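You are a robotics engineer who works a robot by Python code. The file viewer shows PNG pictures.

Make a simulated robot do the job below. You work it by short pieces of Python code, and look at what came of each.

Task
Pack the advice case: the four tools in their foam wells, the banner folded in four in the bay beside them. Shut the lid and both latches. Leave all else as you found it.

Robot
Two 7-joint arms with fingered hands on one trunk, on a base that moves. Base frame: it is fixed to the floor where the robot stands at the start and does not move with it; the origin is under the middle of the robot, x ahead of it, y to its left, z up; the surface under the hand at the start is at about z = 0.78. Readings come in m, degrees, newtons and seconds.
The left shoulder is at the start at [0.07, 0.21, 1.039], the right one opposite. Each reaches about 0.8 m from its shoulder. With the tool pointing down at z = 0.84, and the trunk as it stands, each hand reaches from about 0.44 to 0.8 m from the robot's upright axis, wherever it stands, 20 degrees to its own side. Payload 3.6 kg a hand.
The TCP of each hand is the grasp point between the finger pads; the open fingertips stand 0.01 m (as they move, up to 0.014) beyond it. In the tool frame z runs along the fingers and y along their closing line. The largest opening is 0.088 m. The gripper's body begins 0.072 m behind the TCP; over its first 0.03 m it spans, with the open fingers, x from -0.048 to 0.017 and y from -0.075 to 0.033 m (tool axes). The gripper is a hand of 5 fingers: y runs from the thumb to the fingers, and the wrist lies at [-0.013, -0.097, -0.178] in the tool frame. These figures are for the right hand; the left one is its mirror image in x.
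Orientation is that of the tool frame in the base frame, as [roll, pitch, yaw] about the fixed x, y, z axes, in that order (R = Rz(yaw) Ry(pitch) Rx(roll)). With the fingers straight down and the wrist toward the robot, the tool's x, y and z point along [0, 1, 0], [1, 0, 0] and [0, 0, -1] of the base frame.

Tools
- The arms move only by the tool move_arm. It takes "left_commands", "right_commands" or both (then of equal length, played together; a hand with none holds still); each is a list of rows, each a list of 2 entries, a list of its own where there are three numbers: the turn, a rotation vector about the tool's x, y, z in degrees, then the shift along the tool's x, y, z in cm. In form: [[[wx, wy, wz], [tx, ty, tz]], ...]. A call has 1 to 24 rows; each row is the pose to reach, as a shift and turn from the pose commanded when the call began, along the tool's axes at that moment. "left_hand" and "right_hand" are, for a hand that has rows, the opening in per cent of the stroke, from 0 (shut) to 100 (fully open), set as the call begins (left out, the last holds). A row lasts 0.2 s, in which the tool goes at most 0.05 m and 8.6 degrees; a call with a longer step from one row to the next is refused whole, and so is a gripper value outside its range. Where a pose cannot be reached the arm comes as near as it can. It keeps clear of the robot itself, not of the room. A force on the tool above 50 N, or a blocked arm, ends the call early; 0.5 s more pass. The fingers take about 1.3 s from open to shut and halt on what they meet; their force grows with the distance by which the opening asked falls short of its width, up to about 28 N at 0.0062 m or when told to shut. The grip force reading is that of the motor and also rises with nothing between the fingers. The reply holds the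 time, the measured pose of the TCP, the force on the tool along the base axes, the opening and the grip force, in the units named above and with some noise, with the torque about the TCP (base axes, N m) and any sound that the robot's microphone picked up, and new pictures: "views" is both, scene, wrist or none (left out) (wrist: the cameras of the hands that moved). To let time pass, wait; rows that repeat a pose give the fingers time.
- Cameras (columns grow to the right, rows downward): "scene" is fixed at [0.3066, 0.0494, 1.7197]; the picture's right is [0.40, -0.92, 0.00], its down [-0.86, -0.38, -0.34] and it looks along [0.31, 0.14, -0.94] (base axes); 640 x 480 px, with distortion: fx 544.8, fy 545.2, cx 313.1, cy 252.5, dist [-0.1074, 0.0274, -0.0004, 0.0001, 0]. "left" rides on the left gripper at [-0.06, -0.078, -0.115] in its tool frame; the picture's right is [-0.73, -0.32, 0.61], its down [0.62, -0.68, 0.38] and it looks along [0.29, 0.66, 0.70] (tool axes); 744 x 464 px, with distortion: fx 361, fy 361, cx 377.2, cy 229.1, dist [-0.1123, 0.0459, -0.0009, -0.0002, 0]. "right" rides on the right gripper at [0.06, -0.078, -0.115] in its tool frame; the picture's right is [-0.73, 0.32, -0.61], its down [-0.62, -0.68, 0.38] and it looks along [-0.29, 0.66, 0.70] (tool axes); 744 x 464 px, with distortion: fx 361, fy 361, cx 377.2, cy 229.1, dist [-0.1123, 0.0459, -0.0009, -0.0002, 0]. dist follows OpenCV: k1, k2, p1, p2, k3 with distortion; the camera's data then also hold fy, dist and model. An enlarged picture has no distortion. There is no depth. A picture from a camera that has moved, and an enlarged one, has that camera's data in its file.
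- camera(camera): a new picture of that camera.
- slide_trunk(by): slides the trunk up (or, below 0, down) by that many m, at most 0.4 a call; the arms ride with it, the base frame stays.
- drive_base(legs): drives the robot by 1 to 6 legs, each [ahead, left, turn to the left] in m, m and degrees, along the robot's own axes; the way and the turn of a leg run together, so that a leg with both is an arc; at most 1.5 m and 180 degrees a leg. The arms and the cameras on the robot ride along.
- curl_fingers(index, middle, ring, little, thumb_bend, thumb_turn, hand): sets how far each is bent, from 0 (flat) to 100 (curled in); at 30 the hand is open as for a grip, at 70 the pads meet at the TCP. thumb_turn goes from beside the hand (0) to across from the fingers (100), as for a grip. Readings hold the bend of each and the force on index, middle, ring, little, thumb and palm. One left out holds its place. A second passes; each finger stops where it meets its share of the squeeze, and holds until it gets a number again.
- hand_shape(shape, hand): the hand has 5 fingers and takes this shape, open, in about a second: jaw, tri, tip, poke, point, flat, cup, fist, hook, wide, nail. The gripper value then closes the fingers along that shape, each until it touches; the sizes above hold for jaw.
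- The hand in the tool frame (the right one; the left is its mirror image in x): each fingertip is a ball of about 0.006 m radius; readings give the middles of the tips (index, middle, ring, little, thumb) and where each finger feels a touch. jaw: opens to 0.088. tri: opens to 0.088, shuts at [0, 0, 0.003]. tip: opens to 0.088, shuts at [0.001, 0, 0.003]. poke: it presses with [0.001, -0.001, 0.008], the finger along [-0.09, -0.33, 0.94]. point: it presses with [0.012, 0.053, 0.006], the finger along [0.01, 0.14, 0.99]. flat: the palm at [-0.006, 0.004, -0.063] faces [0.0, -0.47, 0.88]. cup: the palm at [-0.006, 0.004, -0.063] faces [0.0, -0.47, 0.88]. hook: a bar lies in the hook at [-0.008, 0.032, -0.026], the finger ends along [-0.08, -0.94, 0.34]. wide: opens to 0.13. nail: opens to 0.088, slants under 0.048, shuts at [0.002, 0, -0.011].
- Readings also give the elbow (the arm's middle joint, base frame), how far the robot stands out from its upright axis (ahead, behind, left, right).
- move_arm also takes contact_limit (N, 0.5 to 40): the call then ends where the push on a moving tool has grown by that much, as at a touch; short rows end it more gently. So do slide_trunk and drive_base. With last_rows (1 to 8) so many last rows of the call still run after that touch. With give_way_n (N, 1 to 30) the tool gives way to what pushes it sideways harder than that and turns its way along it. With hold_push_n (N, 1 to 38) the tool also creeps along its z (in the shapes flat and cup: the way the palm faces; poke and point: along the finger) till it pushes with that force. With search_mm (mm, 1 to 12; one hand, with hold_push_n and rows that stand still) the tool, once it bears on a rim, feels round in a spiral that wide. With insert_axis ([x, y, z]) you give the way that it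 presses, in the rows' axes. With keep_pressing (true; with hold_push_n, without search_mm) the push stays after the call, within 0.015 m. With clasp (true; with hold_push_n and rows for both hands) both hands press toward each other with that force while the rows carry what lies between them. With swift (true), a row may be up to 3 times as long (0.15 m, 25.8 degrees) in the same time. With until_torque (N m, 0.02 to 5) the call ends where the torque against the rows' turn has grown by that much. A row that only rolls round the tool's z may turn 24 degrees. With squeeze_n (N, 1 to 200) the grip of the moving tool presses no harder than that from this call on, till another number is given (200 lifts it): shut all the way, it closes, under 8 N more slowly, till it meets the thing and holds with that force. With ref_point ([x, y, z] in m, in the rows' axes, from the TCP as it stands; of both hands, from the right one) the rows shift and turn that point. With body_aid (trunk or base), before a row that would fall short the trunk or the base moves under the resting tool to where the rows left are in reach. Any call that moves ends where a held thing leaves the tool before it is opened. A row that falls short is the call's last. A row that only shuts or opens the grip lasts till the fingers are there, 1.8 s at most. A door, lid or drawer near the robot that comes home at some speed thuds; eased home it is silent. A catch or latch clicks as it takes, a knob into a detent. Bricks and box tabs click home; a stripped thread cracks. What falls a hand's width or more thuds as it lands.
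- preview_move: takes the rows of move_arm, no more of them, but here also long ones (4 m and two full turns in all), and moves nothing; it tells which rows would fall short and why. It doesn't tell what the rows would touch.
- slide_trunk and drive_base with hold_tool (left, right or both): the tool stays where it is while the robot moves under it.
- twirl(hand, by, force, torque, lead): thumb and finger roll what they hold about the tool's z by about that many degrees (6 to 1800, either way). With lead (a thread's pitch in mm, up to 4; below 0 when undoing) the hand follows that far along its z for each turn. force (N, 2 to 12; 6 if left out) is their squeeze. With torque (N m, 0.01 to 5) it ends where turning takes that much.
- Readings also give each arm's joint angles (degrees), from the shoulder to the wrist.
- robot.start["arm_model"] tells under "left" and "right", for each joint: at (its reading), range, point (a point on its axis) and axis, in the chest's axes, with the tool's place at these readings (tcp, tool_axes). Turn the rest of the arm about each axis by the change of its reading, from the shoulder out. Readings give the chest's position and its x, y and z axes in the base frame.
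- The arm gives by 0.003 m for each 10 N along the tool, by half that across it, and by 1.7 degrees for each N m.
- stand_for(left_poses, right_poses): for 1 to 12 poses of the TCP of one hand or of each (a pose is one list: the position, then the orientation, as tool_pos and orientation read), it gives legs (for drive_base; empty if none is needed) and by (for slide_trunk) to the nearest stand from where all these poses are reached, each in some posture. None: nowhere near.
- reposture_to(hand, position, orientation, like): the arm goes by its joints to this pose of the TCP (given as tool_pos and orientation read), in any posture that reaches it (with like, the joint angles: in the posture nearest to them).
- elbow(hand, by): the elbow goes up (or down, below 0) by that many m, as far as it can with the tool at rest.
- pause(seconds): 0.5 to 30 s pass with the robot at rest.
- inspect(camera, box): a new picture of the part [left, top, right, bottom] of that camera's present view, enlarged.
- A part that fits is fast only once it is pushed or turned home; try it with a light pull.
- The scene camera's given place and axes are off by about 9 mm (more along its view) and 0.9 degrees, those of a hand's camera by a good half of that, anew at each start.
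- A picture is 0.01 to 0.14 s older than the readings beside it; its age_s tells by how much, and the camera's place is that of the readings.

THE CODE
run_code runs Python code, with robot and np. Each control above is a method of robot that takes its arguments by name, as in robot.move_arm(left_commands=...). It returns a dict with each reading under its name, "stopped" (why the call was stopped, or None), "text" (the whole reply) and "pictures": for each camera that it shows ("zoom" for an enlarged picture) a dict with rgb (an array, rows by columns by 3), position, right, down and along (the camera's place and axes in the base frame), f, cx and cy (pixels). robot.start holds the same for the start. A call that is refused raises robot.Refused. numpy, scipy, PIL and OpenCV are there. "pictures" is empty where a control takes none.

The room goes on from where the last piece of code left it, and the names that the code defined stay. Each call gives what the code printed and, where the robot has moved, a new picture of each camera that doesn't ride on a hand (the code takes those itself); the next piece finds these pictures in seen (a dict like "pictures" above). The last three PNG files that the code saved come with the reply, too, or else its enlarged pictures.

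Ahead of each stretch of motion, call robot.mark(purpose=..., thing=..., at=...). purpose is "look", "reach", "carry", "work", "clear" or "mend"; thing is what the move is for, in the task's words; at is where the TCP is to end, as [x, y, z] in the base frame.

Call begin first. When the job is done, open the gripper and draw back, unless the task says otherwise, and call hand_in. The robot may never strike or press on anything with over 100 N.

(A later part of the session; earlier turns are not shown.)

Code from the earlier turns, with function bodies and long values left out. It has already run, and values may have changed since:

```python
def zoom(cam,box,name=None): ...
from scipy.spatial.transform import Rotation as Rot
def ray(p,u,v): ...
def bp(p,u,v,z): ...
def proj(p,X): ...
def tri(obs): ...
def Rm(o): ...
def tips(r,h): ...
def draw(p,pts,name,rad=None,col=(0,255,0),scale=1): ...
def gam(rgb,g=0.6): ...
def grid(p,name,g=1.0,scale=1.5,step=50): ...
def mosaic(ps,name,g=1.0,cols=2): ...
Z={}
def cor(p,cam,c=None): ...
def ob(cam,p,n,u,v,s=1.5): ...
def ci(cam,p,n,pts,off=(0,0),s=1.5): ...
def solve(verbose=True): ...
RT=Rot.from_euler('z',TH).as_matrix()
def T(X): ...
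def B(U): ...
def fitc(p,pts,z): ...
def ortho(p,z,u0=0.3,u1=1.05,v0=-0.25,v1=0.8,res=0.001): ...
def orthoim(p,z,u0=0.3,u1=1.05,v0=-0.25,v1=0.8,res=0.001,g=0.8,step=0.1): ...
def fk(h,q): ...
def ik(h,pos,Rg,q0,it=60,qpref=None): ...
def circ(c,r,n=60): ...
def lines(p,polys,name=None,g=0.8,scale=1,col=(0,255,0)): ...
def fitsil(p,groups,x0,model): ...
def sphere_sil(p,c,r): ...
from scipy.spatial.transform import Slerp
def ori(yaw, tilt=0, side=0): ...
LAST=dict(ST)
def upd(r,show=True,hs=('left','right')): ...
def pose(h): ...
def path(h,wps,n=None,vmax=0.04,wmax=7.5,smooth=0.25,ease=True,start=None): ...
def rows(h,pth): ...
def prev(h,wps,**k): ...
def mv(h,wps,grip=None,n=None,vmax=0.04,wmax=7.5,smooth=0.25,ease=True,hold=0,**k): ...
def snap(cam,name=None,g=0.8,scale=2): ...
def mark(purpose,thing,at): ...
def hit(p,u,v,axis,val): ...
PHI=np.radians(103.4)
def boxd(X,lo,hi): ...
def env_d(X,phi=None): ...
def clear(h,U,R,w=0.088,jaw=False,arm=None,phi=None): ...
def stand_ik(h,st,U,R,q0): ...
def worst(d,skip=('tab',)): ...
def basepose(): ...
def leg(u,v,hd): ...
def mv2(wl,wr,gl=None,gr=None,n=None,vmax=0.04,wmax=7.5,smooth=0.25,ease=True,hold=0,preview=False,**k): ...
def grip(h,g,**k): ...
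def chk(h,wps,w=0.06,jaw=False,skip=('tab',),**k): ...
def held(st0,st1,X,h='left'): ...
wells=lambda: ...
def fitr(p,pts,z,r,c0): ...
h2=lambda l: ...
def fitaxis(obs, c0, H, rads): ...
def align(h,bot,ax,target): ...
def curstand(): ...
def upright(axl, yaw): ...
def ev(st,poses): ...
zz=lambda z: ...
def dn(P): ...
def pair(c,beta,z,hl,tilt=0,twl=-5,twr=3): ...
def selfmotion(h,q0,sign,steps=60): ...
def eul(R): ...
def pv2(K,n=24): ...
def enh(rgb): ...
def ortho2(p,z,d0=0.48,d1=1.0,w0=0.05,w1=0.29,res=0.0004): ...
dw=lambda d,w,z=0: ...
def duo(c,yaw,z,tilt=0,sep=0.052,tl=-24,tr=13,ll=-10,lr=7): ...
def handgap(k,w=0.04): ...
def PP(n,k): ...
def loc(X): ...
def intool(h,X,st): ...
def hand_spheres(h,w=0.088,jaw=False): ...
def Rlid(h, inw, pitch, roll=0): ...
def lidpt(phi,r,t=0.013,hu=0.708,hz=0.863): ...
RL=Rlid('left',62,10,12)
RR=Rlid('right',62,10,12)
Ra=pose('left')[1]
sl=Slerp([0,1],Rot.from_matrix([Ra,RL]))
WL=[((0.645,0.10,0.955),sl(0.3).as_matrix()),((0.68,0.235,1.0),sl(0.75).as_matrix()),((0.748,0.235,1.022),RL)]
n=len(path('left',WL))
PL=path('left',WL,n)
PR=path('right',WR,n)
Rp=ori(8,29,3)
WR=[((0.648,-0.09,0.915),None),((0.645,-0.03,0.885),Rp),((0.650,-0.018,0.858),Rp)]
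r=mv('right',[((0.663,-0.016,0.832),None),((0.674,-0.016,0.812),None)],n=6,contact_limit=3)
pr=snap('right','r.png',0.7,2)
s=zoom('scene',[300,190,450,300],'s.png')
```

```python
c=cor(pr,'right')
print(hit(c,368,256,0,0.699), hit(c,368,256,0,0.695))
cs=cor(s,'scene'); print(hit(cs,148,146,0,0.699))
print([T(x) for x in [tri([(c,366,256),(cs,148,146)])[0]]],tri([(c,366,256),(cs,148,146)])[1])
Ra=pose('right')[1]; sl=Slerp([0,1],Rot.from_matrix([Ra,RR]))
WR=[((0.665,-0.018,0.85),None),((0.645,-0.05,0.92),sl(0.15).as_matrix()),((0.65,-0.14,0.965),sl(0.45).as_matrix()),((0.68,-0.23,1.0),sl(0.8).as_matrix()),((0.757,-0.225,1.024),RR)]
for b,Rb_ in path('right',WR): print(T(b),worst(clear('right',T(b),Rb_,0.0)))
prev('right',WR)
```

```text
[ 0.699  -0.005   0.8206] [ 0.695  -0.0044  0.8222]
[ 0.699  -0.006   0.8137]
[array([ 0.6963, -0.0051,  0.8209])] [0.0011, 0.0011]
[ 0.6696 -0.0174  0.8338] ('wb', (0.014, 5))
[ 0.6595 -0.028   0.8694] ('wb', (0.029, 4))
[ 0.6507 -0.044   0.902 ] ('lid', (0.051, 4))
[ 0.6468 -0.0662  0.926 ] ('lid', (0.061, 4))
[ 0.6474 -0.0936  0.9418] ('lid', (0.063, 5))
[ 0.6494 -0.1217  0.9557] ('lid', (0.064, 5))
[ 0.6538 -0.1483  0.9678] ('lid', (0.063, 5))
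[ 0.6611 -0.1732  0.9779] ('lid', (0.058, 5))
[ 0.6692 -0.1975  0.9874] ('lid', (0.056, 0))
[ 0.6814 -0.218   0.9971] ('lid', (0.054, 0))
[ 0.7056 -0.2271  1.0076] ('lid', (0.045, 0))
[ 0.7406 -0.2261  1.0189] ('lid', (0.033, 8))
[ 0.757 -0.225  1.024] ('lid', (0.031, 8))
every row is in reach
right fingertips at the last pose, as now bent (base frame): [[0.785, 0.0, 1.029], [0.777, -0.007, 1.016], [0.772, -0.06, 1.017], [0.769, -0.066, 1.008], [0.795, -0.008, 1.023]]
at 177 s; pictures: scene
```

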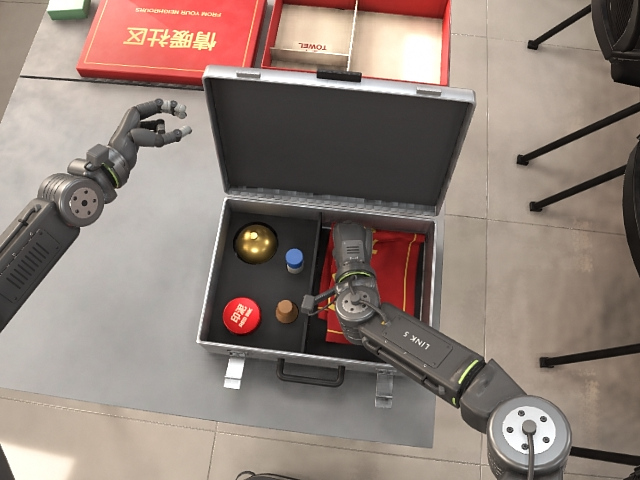

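```python
mark('reach','lid',(0.757,-0.225,1.024))
r=mv('right',WR,grip=27)
pr=snap('right','r.png',0.7,2)
s=zoom('scene',[190,180,460,382],'s.png')
Z['packed']=s
```

```text
t 180.8 stopped None
  right T [ 0.7537 -0.2276  1.0222] y [ 0.88 -0.46 -0.06] z [ 0.43  0.86 -0.26] F [ 0.3  0.2 -0.2] w 0.0249 ff [0.0, 0.0, 0.1, 0.0, 0.1, 0.1] q [98.3, 32.8, -124.9, 57.2, 54.9, 13.1, 138.6]
   ["right joints allow a turn about the tool's z of: [10.0, -40.0]"]
at 181 s; pictures: scene, r.png, s.png
```

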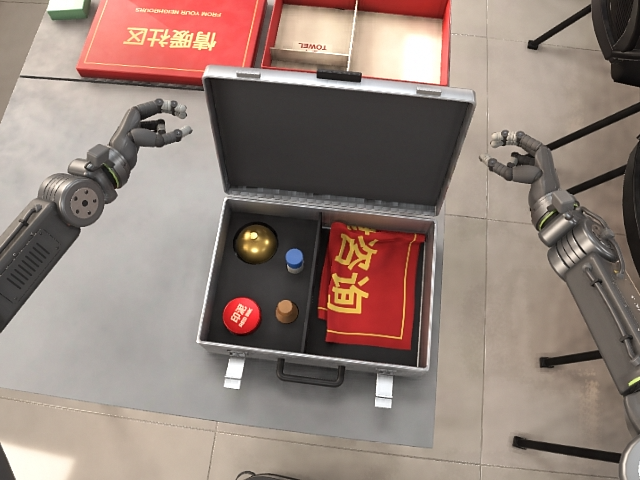

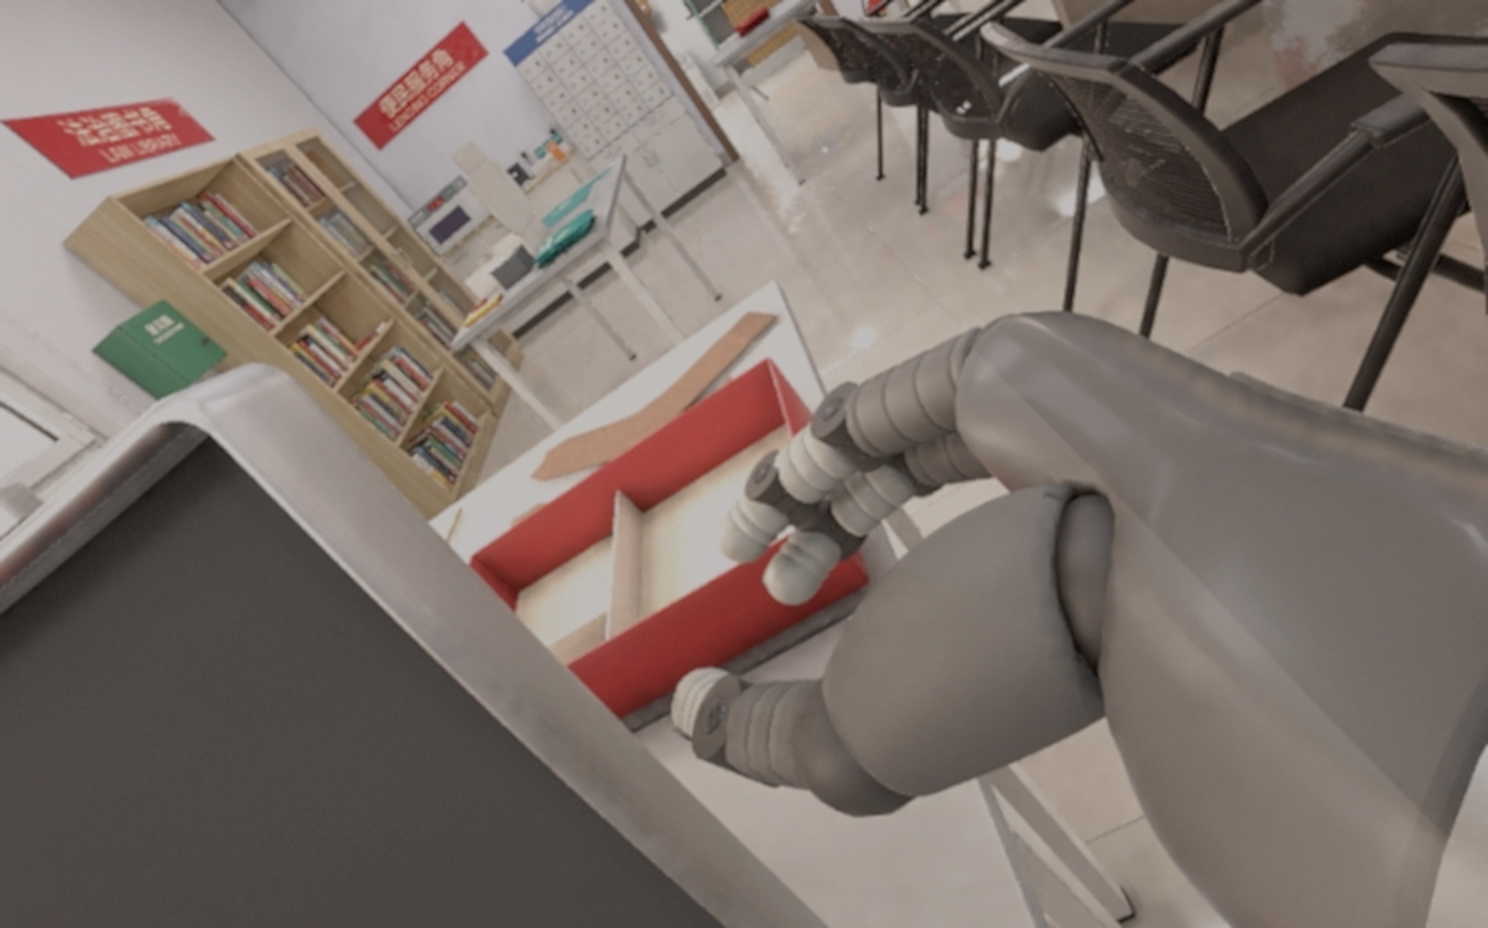

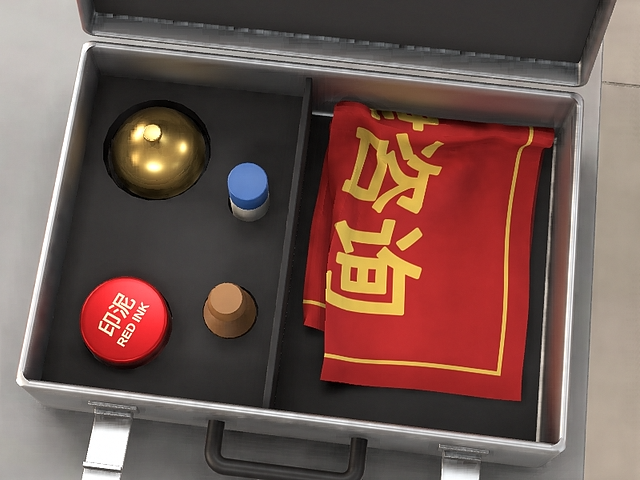

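```python
mark('reach','lid',(0.761,0.195,1.025))
r=upd(robot.hand_shape(shape='poke',hand='left'))
mark('reach','lid',(0.761,-0.19,1.025))
r=upd(robot.hand_shape(shape='poke',hand='right'))
print(r['left_fingertips'],r['right_fingertips'])
print(T(tips(r,'left')[0]),T(tips(r,'right')[0]))
def lidbox(phi,v,t0=0,t1=0.026,L=0.26):
    out=[]
    for rr,tt in [(0,t0),(L,t0),(L,t1),(0,t1),(0,t0)]:
        p=lidpt(phi,rr,tt); p[1]=v; out.append(p)
    o=[]
    for a,b in zip(out[:-1],out[1:]): o+=[B(a+(b-a)*t) for t in np.linspace(0,1,20)]
    return np.array(o)
zl=zoom('left',[250,100,744,464]); zr=zoom('right',[0,100,494,464])
lines(cor(zl,'left'),[lidbox(103.4,0.188)],'l.png',0.8,2)
lines(cor(zr,'right'),[lidbox(103.4,-0.183)],'r.png',0.7,2)
```

```text
t 182.4 stopped None
  left T [0.7472 0.2353 1.0229] y [ 0.89  0.46 -0.06] z [ 0.43 -0.86 -0.26] F [ 0.2 -0.1  1.2] w 0.0002 ff [0.0, 0.0, 0.1, 0.0, 0.1, 0.0] q [79.6, 54.3, -86.3, 71.2, 112.8, -8.6, 55.8]
  right T [ 0.7535 -0.2279  1.0221] y [ 0.88 -0.46 -0.06] z [ 0.43  0.86 -0.26] F [-0.4 -0.1 -0.7] w 0.0249 ff [0.0, 0.1, 0.0, 0.1, 0.0, 0.1] q [98.3, 32.8, -124.9, 57.2, 54.9, 13.0, 138.6]
t 184.1 stopped None
  left T [0.7472 0.2353 1.0228] y [ 0.89  0.46 -0.06] z [ 0.43 -0.86 -0.26] F [ 0.7 -0.9 -0.3] w 0.0002 ff [0.1, 0.0, 0.0, 0.1, 0.1, 0.0] q [79.6, 54.3, -86.2, 71.2, 112.8, -8.7, 55.7]
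  right T [ 0.7535 -0.2278  1.0221] y [ 0.88 -0.46 -0.06] z [ 0.43  0.86 -0.26] F [-0.2 -0.7 -0.1] w 0.0 ff [0.0, 0.1, 0.0, 0.0, 0.1, 0.1] q [98.3, 32.8, -124.9, 57.3, 54.9, 13.0, 138.6]
[[-0.0018, 0.0013, 0.0034], [0.0075, -0.0033, -0.0392], [0.0205, -0.0054, -0.0466], [0.0306, -0.0068, -0.0522], [-0.0048, -0.002, -0.0348]] [[0.0019, 0.004, 0.0038], [-0.0067, -0.0036, -0.0366], [-0.0207, -0.0049, -0.0439], [-0.0314, -0.0068, -0.0456], [0.009, 0.0008, -0.0323]]
[0.7501 0.2326 1.0236] [ 0.759  -0.226   1.0227]
at 184 s; pictures: scene, l.png, r.png
```

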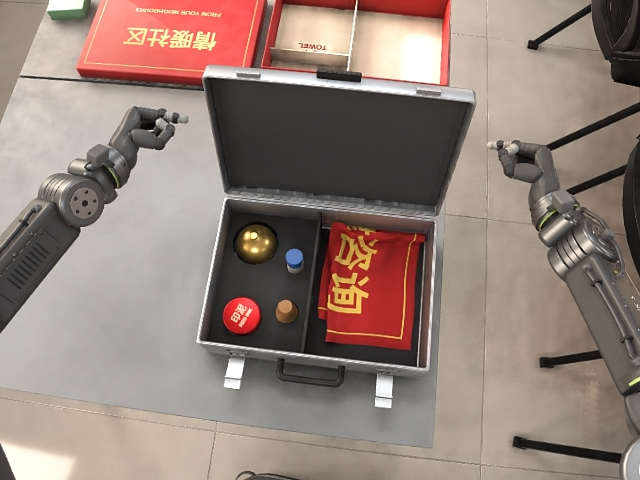

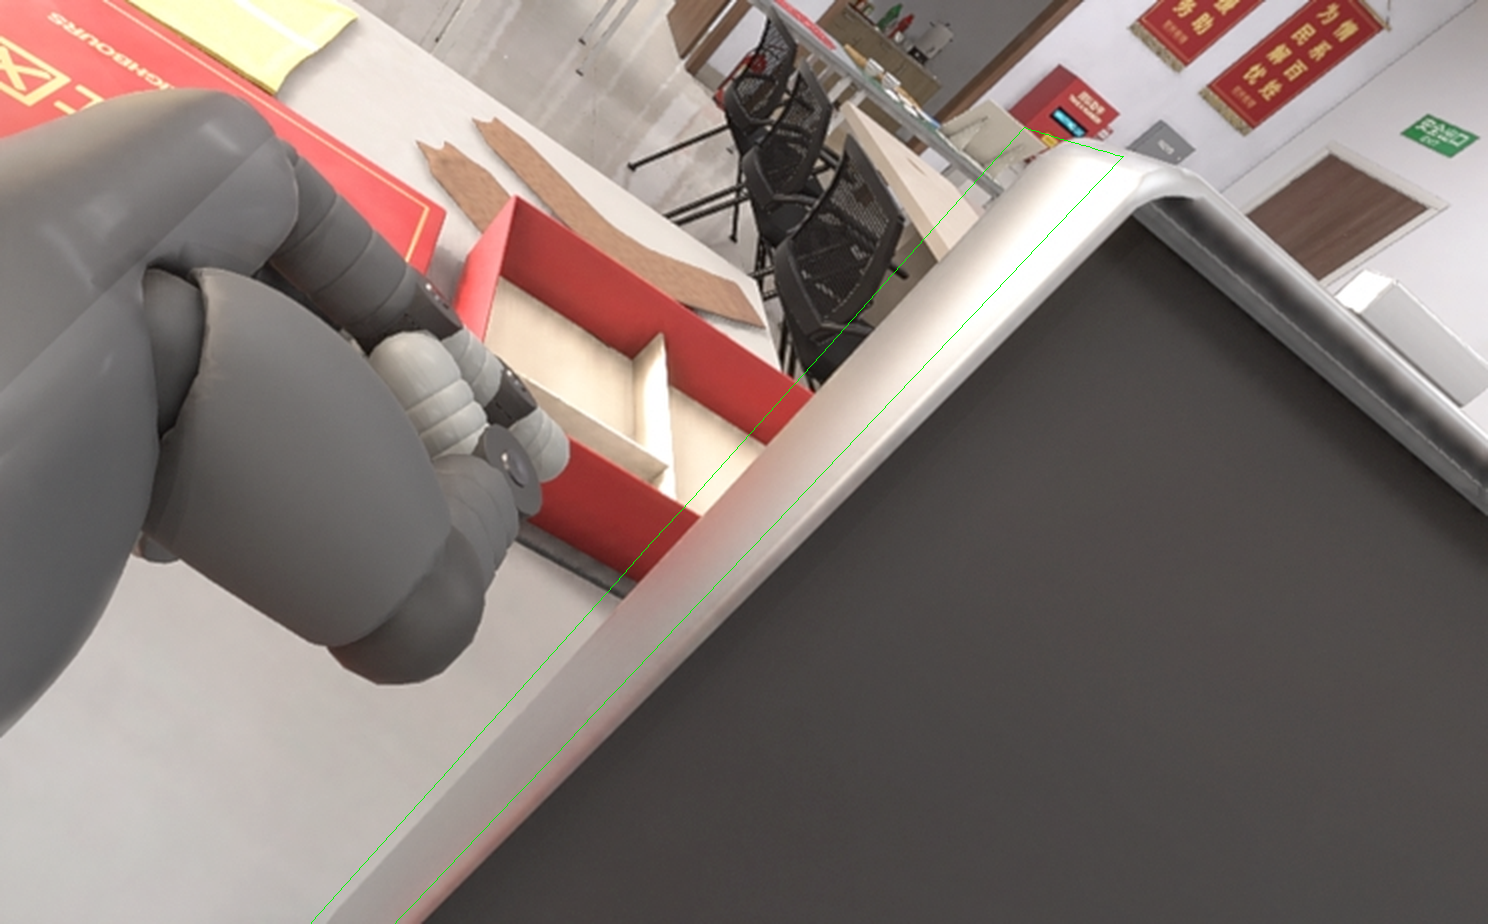

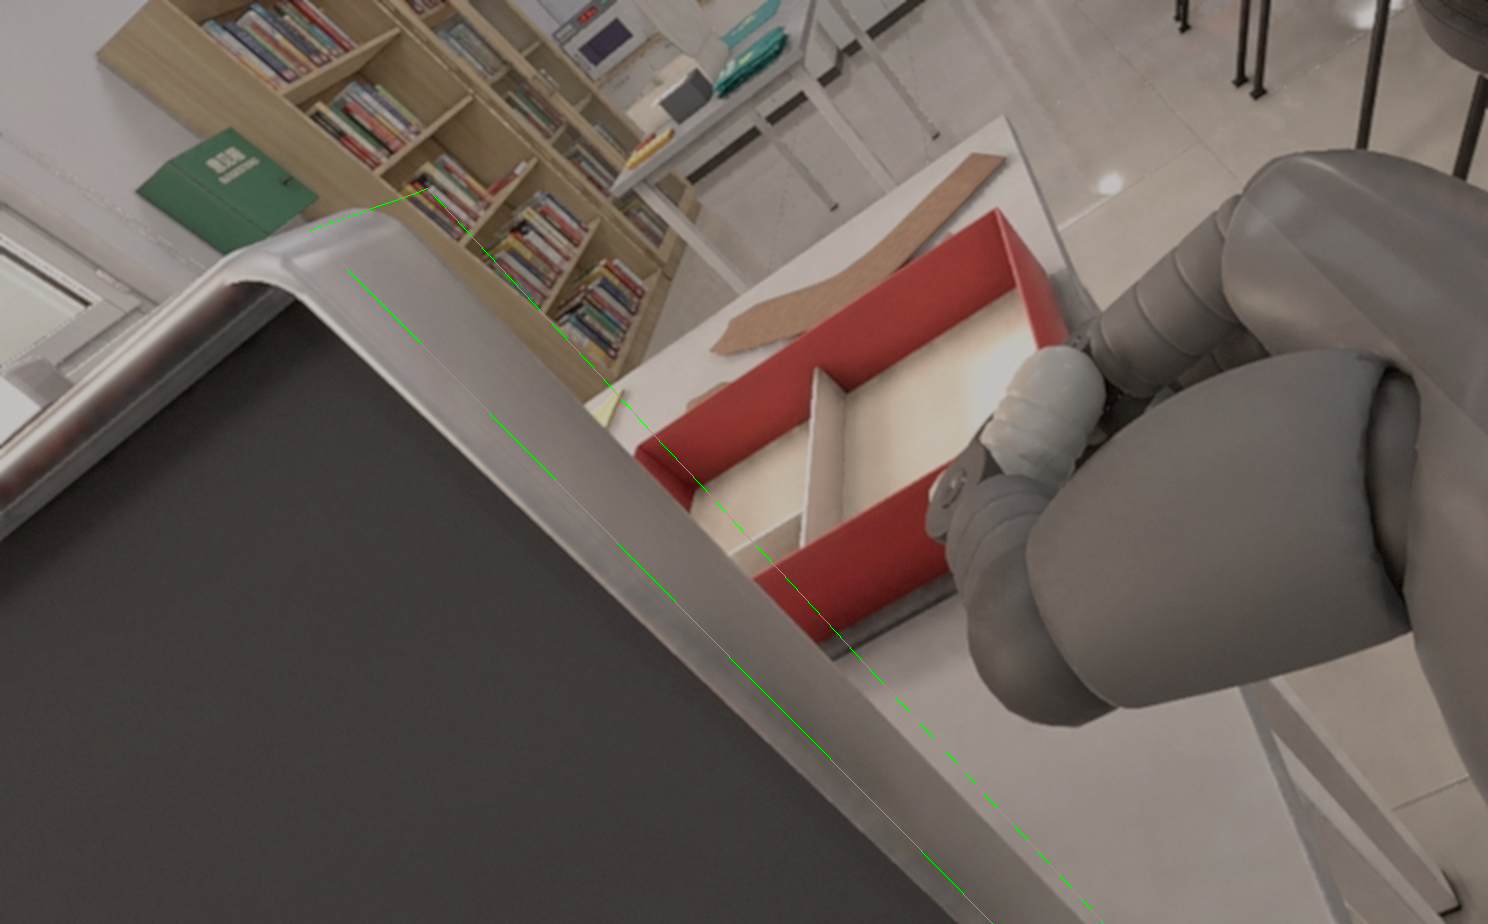

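```python
sl_=zoom('scene',[150,55,270,145]); sr_=zoom('scene',[425,80,545,170])
lines(cor(sl_,'scene'),[lidbox(103.4,0.188)],'l.png',0.9,2)
lines(cor(sr_,'scene'),[lidbox(103.4,-0.183)],'r.png',0.9,2)
print(proj(cor(sl_,'scene'),tips(r,'left')[0])*2,proj(cor(sr_,'scene'),tips(r,'right')[0])*2, proj(cor(zl,'left'),tips(r,'left')[0])*2)
print(T(cor(zl,'left')['position']),T(cor(zr,'right')['position']),T(cor(sl_,'scene')['position']))
```

```text
[379.8788 697.0263] [693.4791 720.1454] [535.2839 445.9431]
[0.6348 0.2853 1.1121] [ 0.6529 -0.2797  1.1141] [ 0.3222 -0.0304  1.7175]
at 184 s; pictures: l.png, r.png
```

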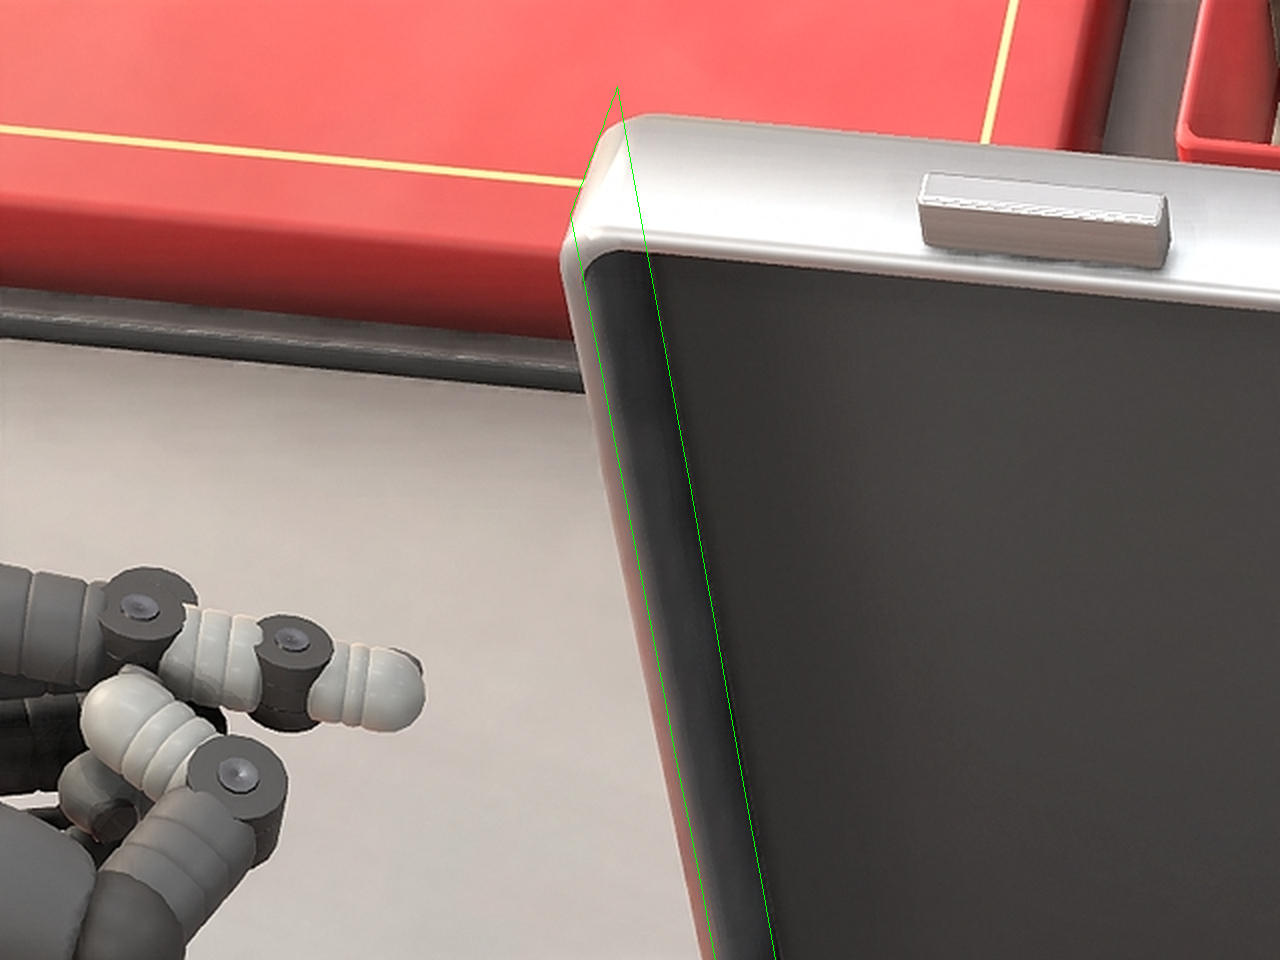

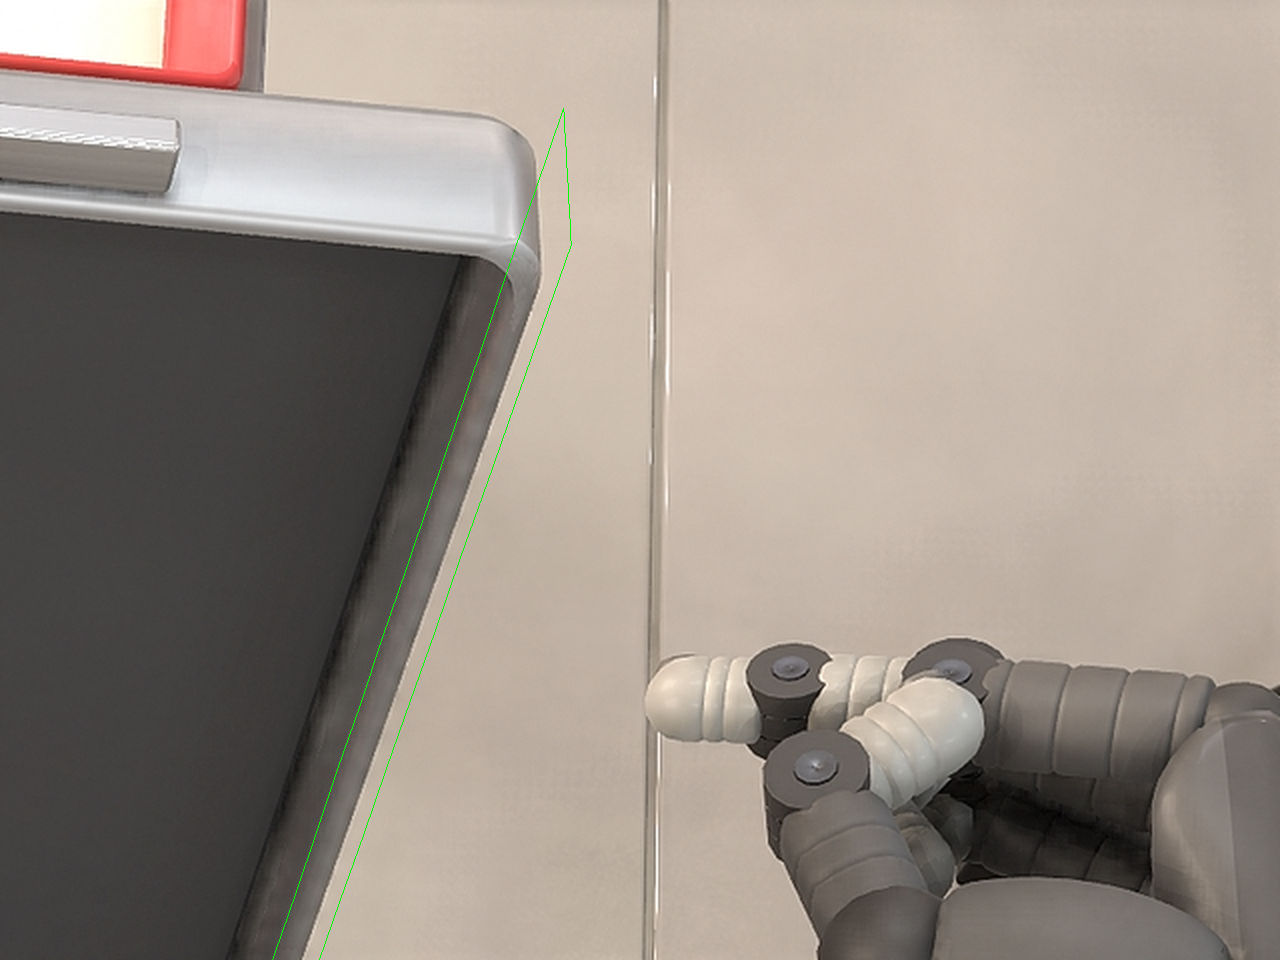

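```python
cl=cor(zl,'left'); cr=cor(zr,'right')
def lidc(X,phi=103.4,hu=0.708,hz=0.863):
    p=np.radians(phi); d=np.array([X[0]-hu,X[2]-hz]); return np.array([d@[-np.cos(p),np.sin(p)],d@[np.sin(p),np.cos(p)]]).round(4)
for v in (0.186,0.189):
    print('L',v,[lidc(hit(cl,x/2,y/2,1,v)) for x,y in [(700,518),(330,922),(935,265)]],[lidc(hit(cl,x/2,y/2,1,v-0.005)) for x,y in [(780,565),(422,922),(1130,212)]])
for v in (-0.178,-0.181):
    print('R',v,[lidc(hit(cr,x/2,y/2,1,v)) for x,y in [(755,578),(1088,922),(585,405)]],[lidc(hit(cr,x/2,y/2,1,v+0.005)) for x,y in [(650,640),(952,922),(300,300)]])
# scene: outer silhouettes on the inner-rim plane
def hitlid(p,x,y,t):
    o,d=ray(p,x,y); o=T(o); d=T(d); n=np.array([np.sin(PHI),0,np.cos(PHI)]); s=(t-(o-[0.708,0,0.863])@n)/(d@n); return o+s*d
for t in (-0.004,):
    print([hitlid(cor(sl_,'scene'),x/2,y/2,t) for x,y in [(562,275),(645,690),(702,955)]])
    print([hitlid(cor(sr_,'scene'),x/2,y/2,t) for x,y in [(540,280),(393,700),(305,955)]])
```

```text
L 0.186 [array([0.163 , 0.0216]), array([0.0077, 0.0224]), array([0.2317, 0.0204])] [array([ 0.1722, -0.0003]), array([0.0476, 0.0023]), array([ 0.2545, -0.0014])]
L 0.189 [array([0.1648, 0.017 ]), array([0.0143, 0.0178]), array([0.2315, 0.0159])] [array([ 0.1737, -0.004 ]), array([ 0.0527, -0.0014]), array([ 0.2537, -0.005 ])]
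R -0.178 [array([0.1696, 0.0257]), array([0.0454, 0.0288]), array([0.2164, 0.0241])] [array([0.1806, 0.0011]), array([0.0928, 0.0038]), array([0.2541, 0.0006])]
R -0.181 [array([0.1714, 0.0217]), array([0.0509, 0.0247]), array([0.2168, 0.0201])] [array([ 0.1821, -0.0021]), array([0.0967, 0.0006]), array([ 0.2535, -0.0025])]
[array([0.7628, 0.1892, 1.1102]), array([0.7459, 0.1891, 1.0394]), array([0.7336, 0.1883, 0.9878])]
[array([ 0.7637, -0.1798,  1.114 ]), array([ 0.7462, -0.1797,  1.0405]), array([ 0.7339, -0.1798,  0.989 ])]
at 184 s; pictures: none, as the robot has not moved
```

```python
def tcp_for(h,tipT,R):
    return np.array(tipT)-RT.T@R@np.array(LAST[h+'_fingertips'][0])
pL=lidpt(103.4,0.17,0.009); pL[1]=0.188+0.0085
pR=lidpt(103.4,0.17,0.010); pR[1]=-0.180-0.0085
UL=tcp_for('left',pL,RL); UR=tcp_for('right',pR,RR)
mark('reach','lid',UR)
r=mv2([(UL+[0,0.012,0],RL),(UL,RL)],[(UR-[0,0.012,0],RR),(UR,RR)],n=5)
print(T(tips(r,'left')[0]),pL,T(tips(r,'right')[0]),pR)
sl_=zoom('scene',[150,55,270,145]); sr_=zoom('scene',[425,80,545,170])
zl=zoom('left',[250,130,580,370]); zr=zoom('right',[170,130,500,370])
mosaic([sl_,sr_,zl,zr],'m.png',0.8)
```

```text
t 185.7 stopped None
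  left T [0.7531 0.1992 1.0235] y [ 0.89  0.46 -0.06] z [ 0.43 -0.86 -0.26] F [ 0.1 -0.  -0.8] w 0.0002 ff [0.0, 0.0, 0.0, 0.1, 0.0, 0.0] q [92.9, 49.7, -108.3, 72.1, 110.0, 1.0, 70.3]
  right T [ 0.752  -0.1895  1.0261] y [ 0.89 -0.46 -0.06] z [ 0.43  0.87 -0.26] F [ 0.7 -0.2 -0.3] w 0.0 ff [0.0, 0.0, 0.0, 0.1, 0.1, 0.0] q [95.9, 32.6, -116.7, 61.3, 55.8, 6.1, 132.4]
   ["left joints allow a turn about the tool's z of: [0.0, -80.0]", "right joints allow a turn about the tool's z of: [10.0, -50.0]"]
[0.756  0.1965 1.0243] [0.7562 0.1965 1.0263] [ 0.753  -0.1872  1.0272] [ 0.7571 -0.1885  1.0261]
at 186 s; pictures: scene, m.png
```

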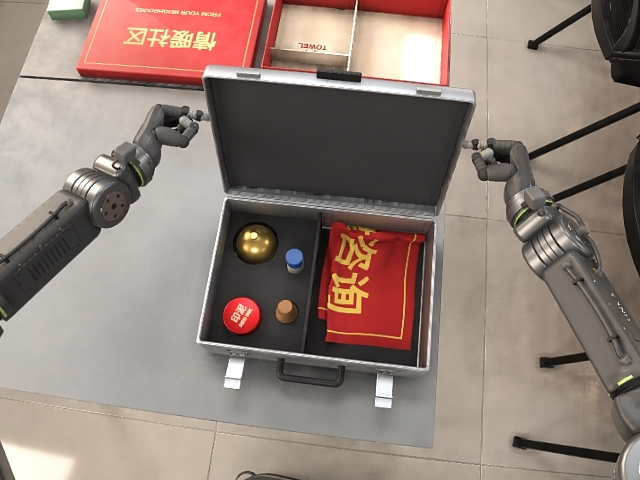

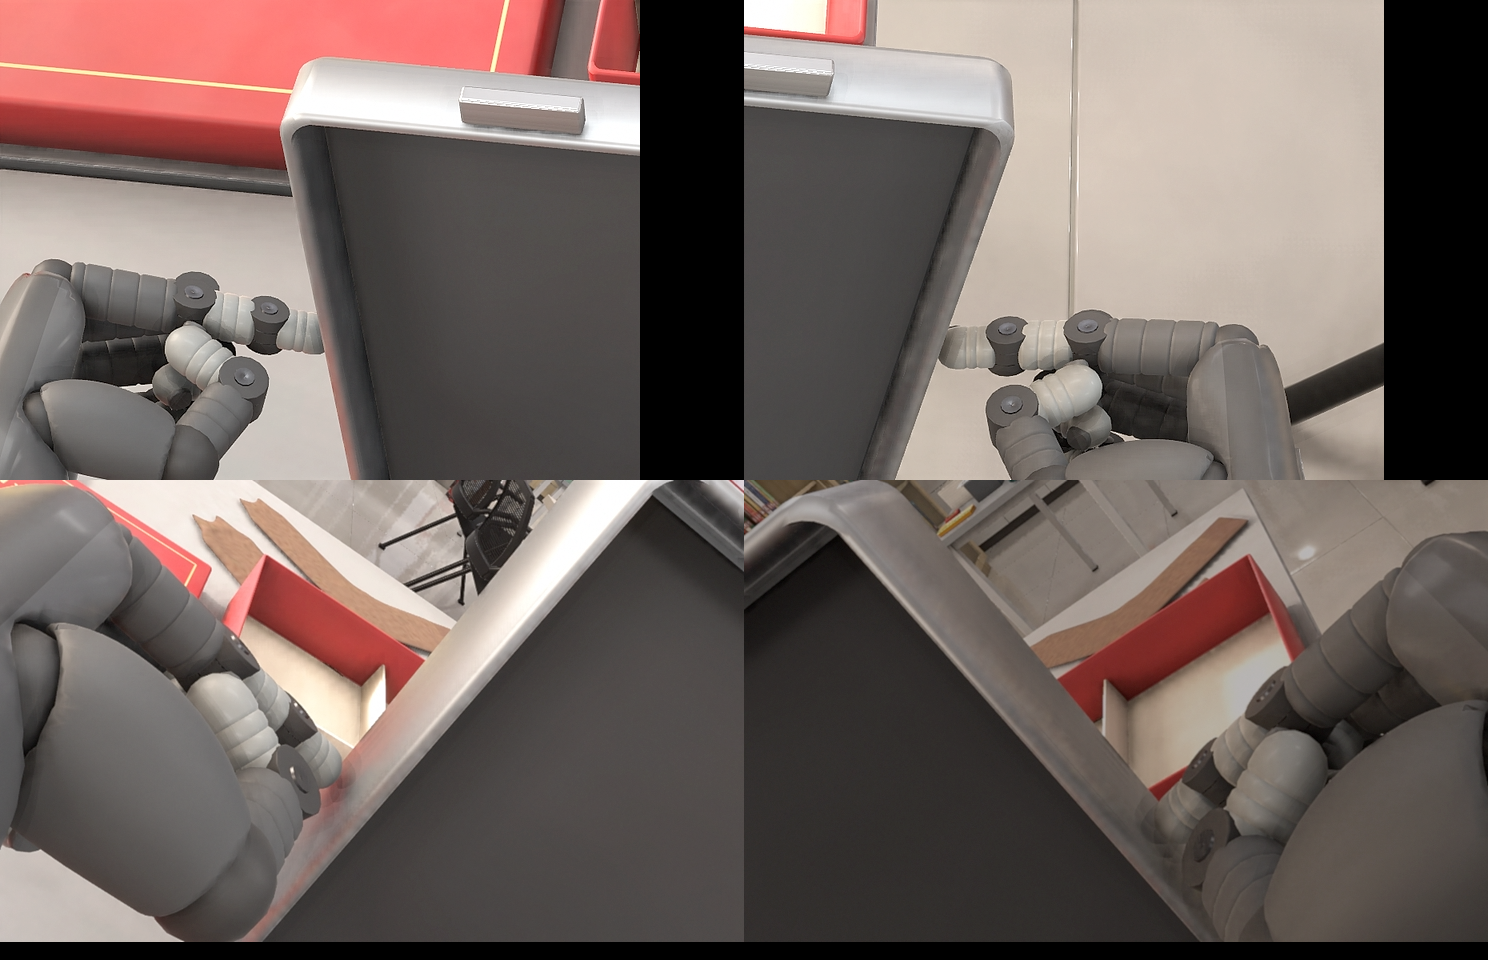

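```python
UL=T(pose('left')[0])+[0.0005,-0.001,0.001]; UR=T(pose('right')[0])+[0.003,0,-0.0005]
mark('work','lid',UR)
r=mv2([(UL,RL)],[(UR,RR)],n=1,hold=2,clasp=True,hold_push_n=6)
print(r['text'])
print(T(tips(r,'left')[0]),T(tips(r,'right')[0]))
sl_=zoom('scene',[150,55,270,145]); sr_=zoom('scene',[425,80,545,170])
zl=zoom('left',[330,200,490,330]); zr=zoom('right',[260,200,420,330])
mosaic([sl_,sr_,zl,zr],'m.png',0.8)
```

```text
t 187.2 stopped None
  left T [0.7531 0.196  1.0251] y [ 0.88  0.46 -0.05] z [ 0.43 -0.86 -0.26] F [-0.7  7.4 -0.8] w 0.0002 ff [7.5, 0.0, 0.0, 0.1, 0.0, 0.1] q [96.6, 48.5, -114.5, 72.5, 113.1, 3.5, 70.8]
  right T [ 0.7533 -0.1891  1.0256] y [ 0.88 -0.47 -0.06] z [ 0.44  0.86 -0.26] F [-1.8 -8.8  0.3] w 0.0 ff [8.1, 0.0, 0.1, 0.0, 0.0, 0.1] q [94.9, 32.3, -114.8, 60.9, 55.9, 4.6, 131.4]
   ['left_mean force: [-2.59, 5.39, -0.77]', 'left_touch: [[-0.0046, 0.0039, 0.0093], -, -, -, -]', 'right_mean force: [0.12, -6.8, 1.11]', 'right_touch: [[0.0041, 0.0022, 0.0093], -, -, -, -]', "left joints allow a turn about the tool's z of: [0.0, -80.0]", "right joints allow a turn about the tool's z of: [10.0, -50.0]"]
time: 187.2
left_tool_pos: [0.6664, 0.4018, 1.0251]
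left_orientation: [-168.1, 74.6, 145.6]
left_force: [-2.8, 6.9, -0.8]
left_mean force: [-2.59, 5.39, -0.77]
left_torque: [0.01, 0.01, 0.06]
left_grip_width: 0.0002
left_grip_force: 0.1
left_shape: poke
left_bend: [70.0, 93.0, 95.0, 96.0, 100.0, 100.0]
left_finger forces: [7.5, 0.0, 0.0, 0.1, 0.0, 0.1]
left_fingertips: [[-0.0016, 0.0017, 0.0023], [0.0075, -0.0033, -0.0392], [0.0205, -0.0054, -0.0466], [0.0306, -0.0068, -0.0522], [-0.0048, -0.002, -0.0348]]
left_touch: [[-0.0046, 0.0039, 0.0093], -, -, -, -]
left_joint angles: [96.6, 48.5, -114.5, 72.5, 113.1, 3.5, 70.8]
left_elbow: [0.1921, 0.4757, 1.1482]
right_tool_pos: [0.776, 0.0326, 1.0256]
right_orientation: [-167.5, -74.4, 66.6]
right_force: [0.8, -8.9, 0.3]
right_mean force: [0.12, -6.8, 1.11]
right_torque: [0.02, 0.0, -0.02]
right_grip_width: 0.0
right_grip_force: 0.1
right_shape: poke
right_bend: [71.0, 93.0, 95.0, 96.0, 100.0, 100.0]
right_finger forces: [8.1, 0.0, 0.1, 0.0, 0.0, 0.1]
right_fingertips: [[0.0017, -0.0002, 0.0021], [-0.0076, -0.0038, -0.0395], [-0.0215, -0.0057, -0.0458], [-0.0313, -0.0066, -0.0519], [0.0051, -0.0017, -0.0353]]
right_touch: [[0.0041, 0.0022, 0.0093], -, -, -, -]
right_joint angles: [94.9, 32.3, -114.8, 60.9, 55.9, 4.6, 131.4]
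right_elbow: [0.4055, -0.2688, 1.1491]
left joints allow a turn about the tool's z of: [0.0, -80.0]
right joints allow a turn about the tool's z of: [10.0, -50.0]
trunk travel left (down, up): [-0.672, 0.268]
robot x, y, heading: [-0.006, 0.0047, 12.4]
stands out: [0.794, 0.267, 0.494, 0.425]
chest position: [0.0003, 0.0022, 1.1341]
chest axes: [[0.9773, 0.212, -0.0028], [-0.212, 0.9773, -0.0003], [0.0027, 0.0009, 1.0]]
[0.7558 0.1945 1.026 ] [ 0.7543 -0.1869  1.0267]
at 187 s; pictures: scene, m.png
```

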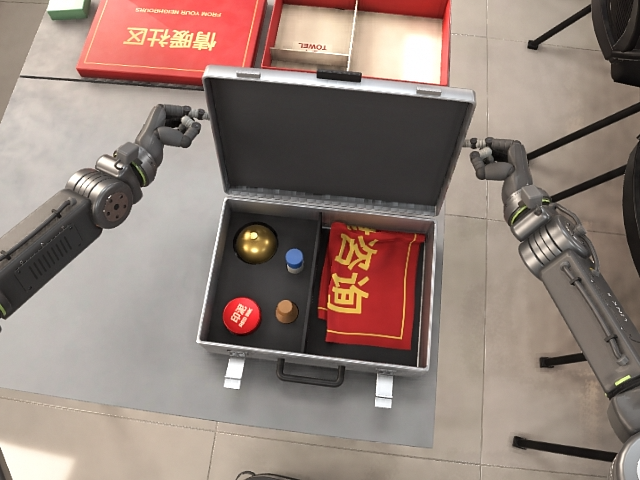

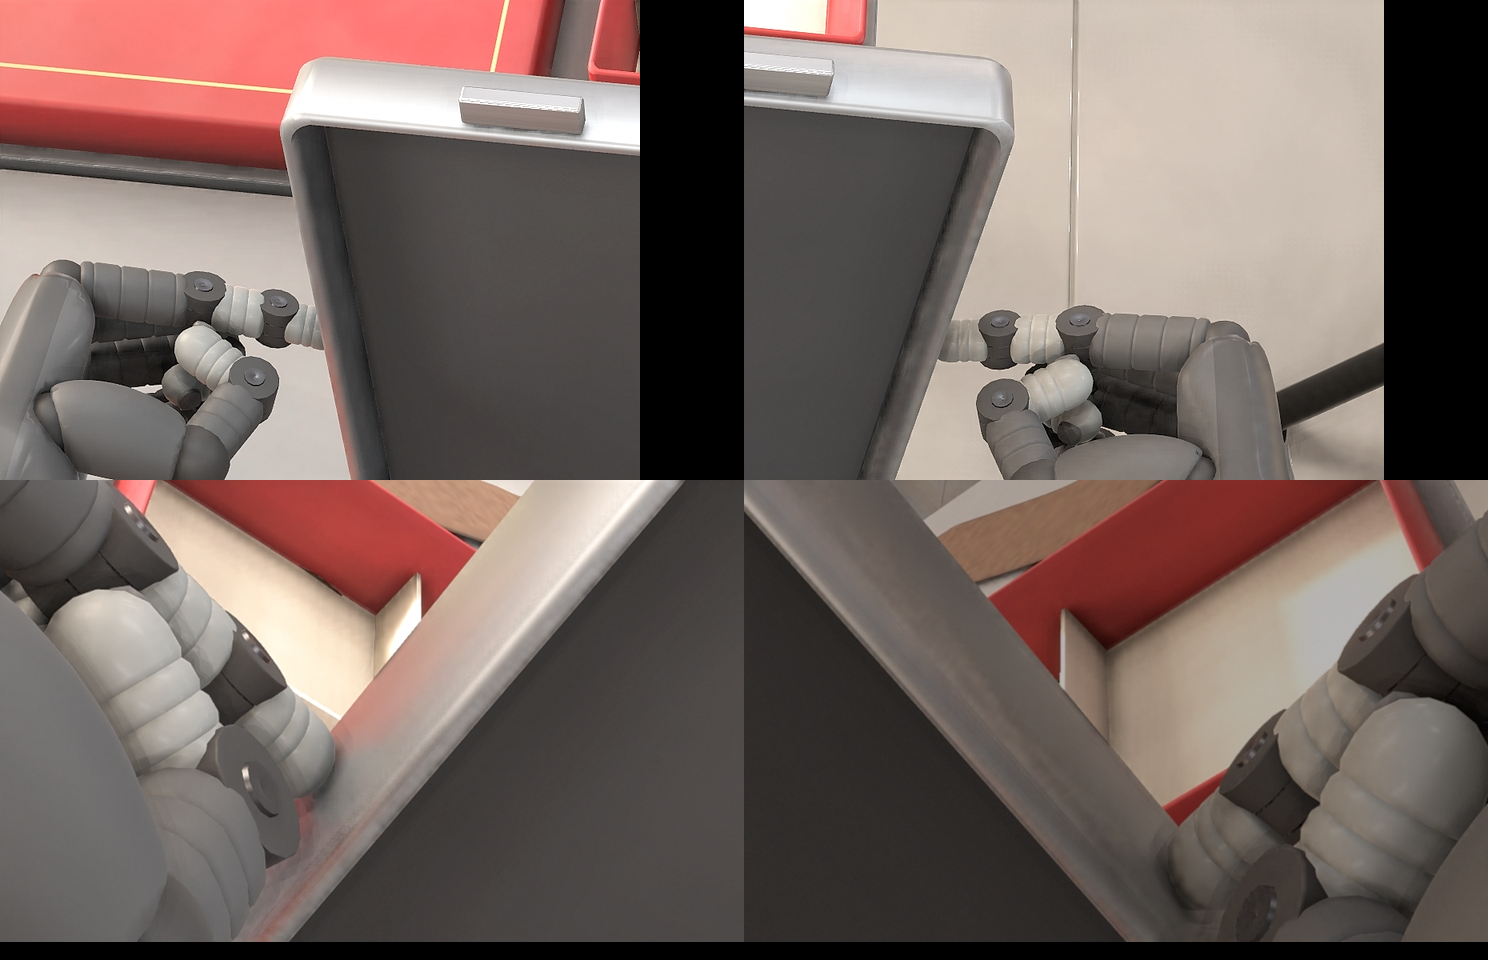

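```python
HG=np.array([0.707,0.861])
def tipT(h): return T(np.array(LAST[h+'_tool_pos'])+Rm(LAST[h+'_orientation'])@np.array(LAST[h+'_fingertips'][0]))
def polar(h):
    p=tipT(h); d=p[[0,2]]-HG; return np.hypot(*d),np.degrees(np.arctan2(d[1],-d[0]))
P0={h:polar(h) for h in ('left','right')}; print(P0)
def arcrows(das,dv=0.0):
    a={}
    for h in ('left','right'):
        R_,a0=polar(h); Ra=pose(h)[1]; out=[]
        for k,da in enumerate(das):
            a1=np.radians(a0-da); aa=np.radians(a0)
            d=np.array([-R_*(np.cos(a1)-np.cos(aa)),dv*da/das[-1],R_*(np.sin(a1)-np.sin(aa))])
            out.append([[0.,0.,0.],list(map(float,100*Ra.T@RT@d))])
        a[h+'_commands']=out
    return a
t=robot.preview_move(**arcrows(np.linspace(0,103,21)[1:]))['text']; print(t)
```

```text
{'left': (np.float64(0.172032416131697), np.float64(106.4956204057388)), 'right': (np.float64(0.17232694506960788), np.float64(105.94395852903459))}
every row is in reach
left fingertips at the last pose, as now bent (base frame): [[0.46, 0.336, 0.872], [0.426, 0.364, 0.874], [0.417, 0.369, 0.864], [0.41, 0.374, 0.856], [0.433, 0.36, 0.886]]
right fingertips at the last pose, as now bent (base frame): [[0.567, -0.022, 0.869], [0.556, -0.064, 0.872], [0.55, -0.072, 0.86], [0.547, -0.08, 0.852], [0.559, -0.056, 0.882]]
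at 187 s; pictures: scene
```

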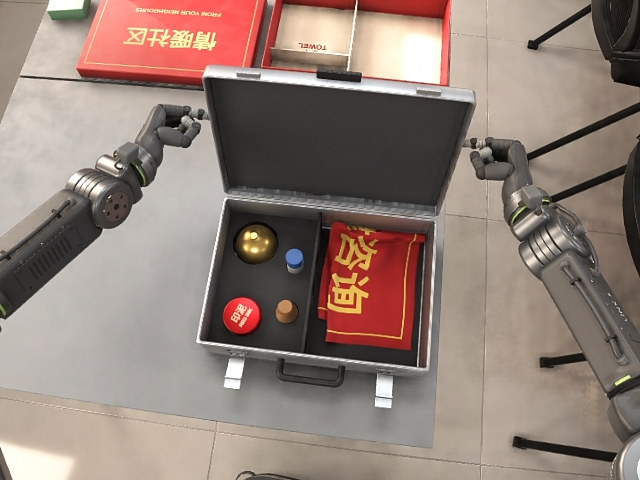

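```python
das=np.array([1,3.5,7,11,15,19,23,26.5,29,30])
mark('work','lid',lidpt(73,0.172,0.009)+[0,-0.187,0])
r=upd(robot.move_arm(**arcrows(das),clasp=True,hold_push_n=7))
print({h:polar(h) for h in ('left','right')},tipT('left'),tipT('right'))
zl=zoom('left',[250,130,580,370]); zr=zoom('right',[170,130,500,370])
mosaic([zl,zr],'m.png',0.8)
```

```text
t 189.8 stopped None
  left T [0.6649 0.1971 1.0286] y [ 0.88  0.46 -0.05] z [ 0.44 -0.86 -0.26] F [-1.4  7.5  0.3] w 0.0002 ff [7.4, 0.1, 0.0, 0.0, 0.1, 0.0] q [121.5, 54.5, -146.4, 99.6, 138.1, 20.4, 54.6]
  right T [ 0.6642 -0.1875  1.0272] y [ 0.88 -0.47 -0.06] z [ 0.44  0.86 -0.26] F [-0.6 -6.4  0.8] w 0.0 ff [6.4, 0.0, 0.0, 0.0, 0.0, 0.0] q [75.8, 50.9, -81.6, 91.8, 37.5, -16.2, 128.5]
   ['left_touch: [[-0.0037, -0.0015, 0.0073], -, -, -, -]', 'right_touch: [[0.0037, -0.0009, 0.0069], -, -, -, -]', "left joints allow a turn about the tool's z of: [100.0, -10.0]", "right joints allow a turn about the tool's z of: [110.0, -100.0]"]
{'left': (np.float64(0.17429112764960789), np.float64(75.55412502949928)), 'right': (np.float64(0.17335840943826686), np.float64(75.19748447614049))} [0.6635 0.1937 1.0298] [ 0.6627 -0.1841  1.0286]
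at 190 s; pictures: scene, m.png
```

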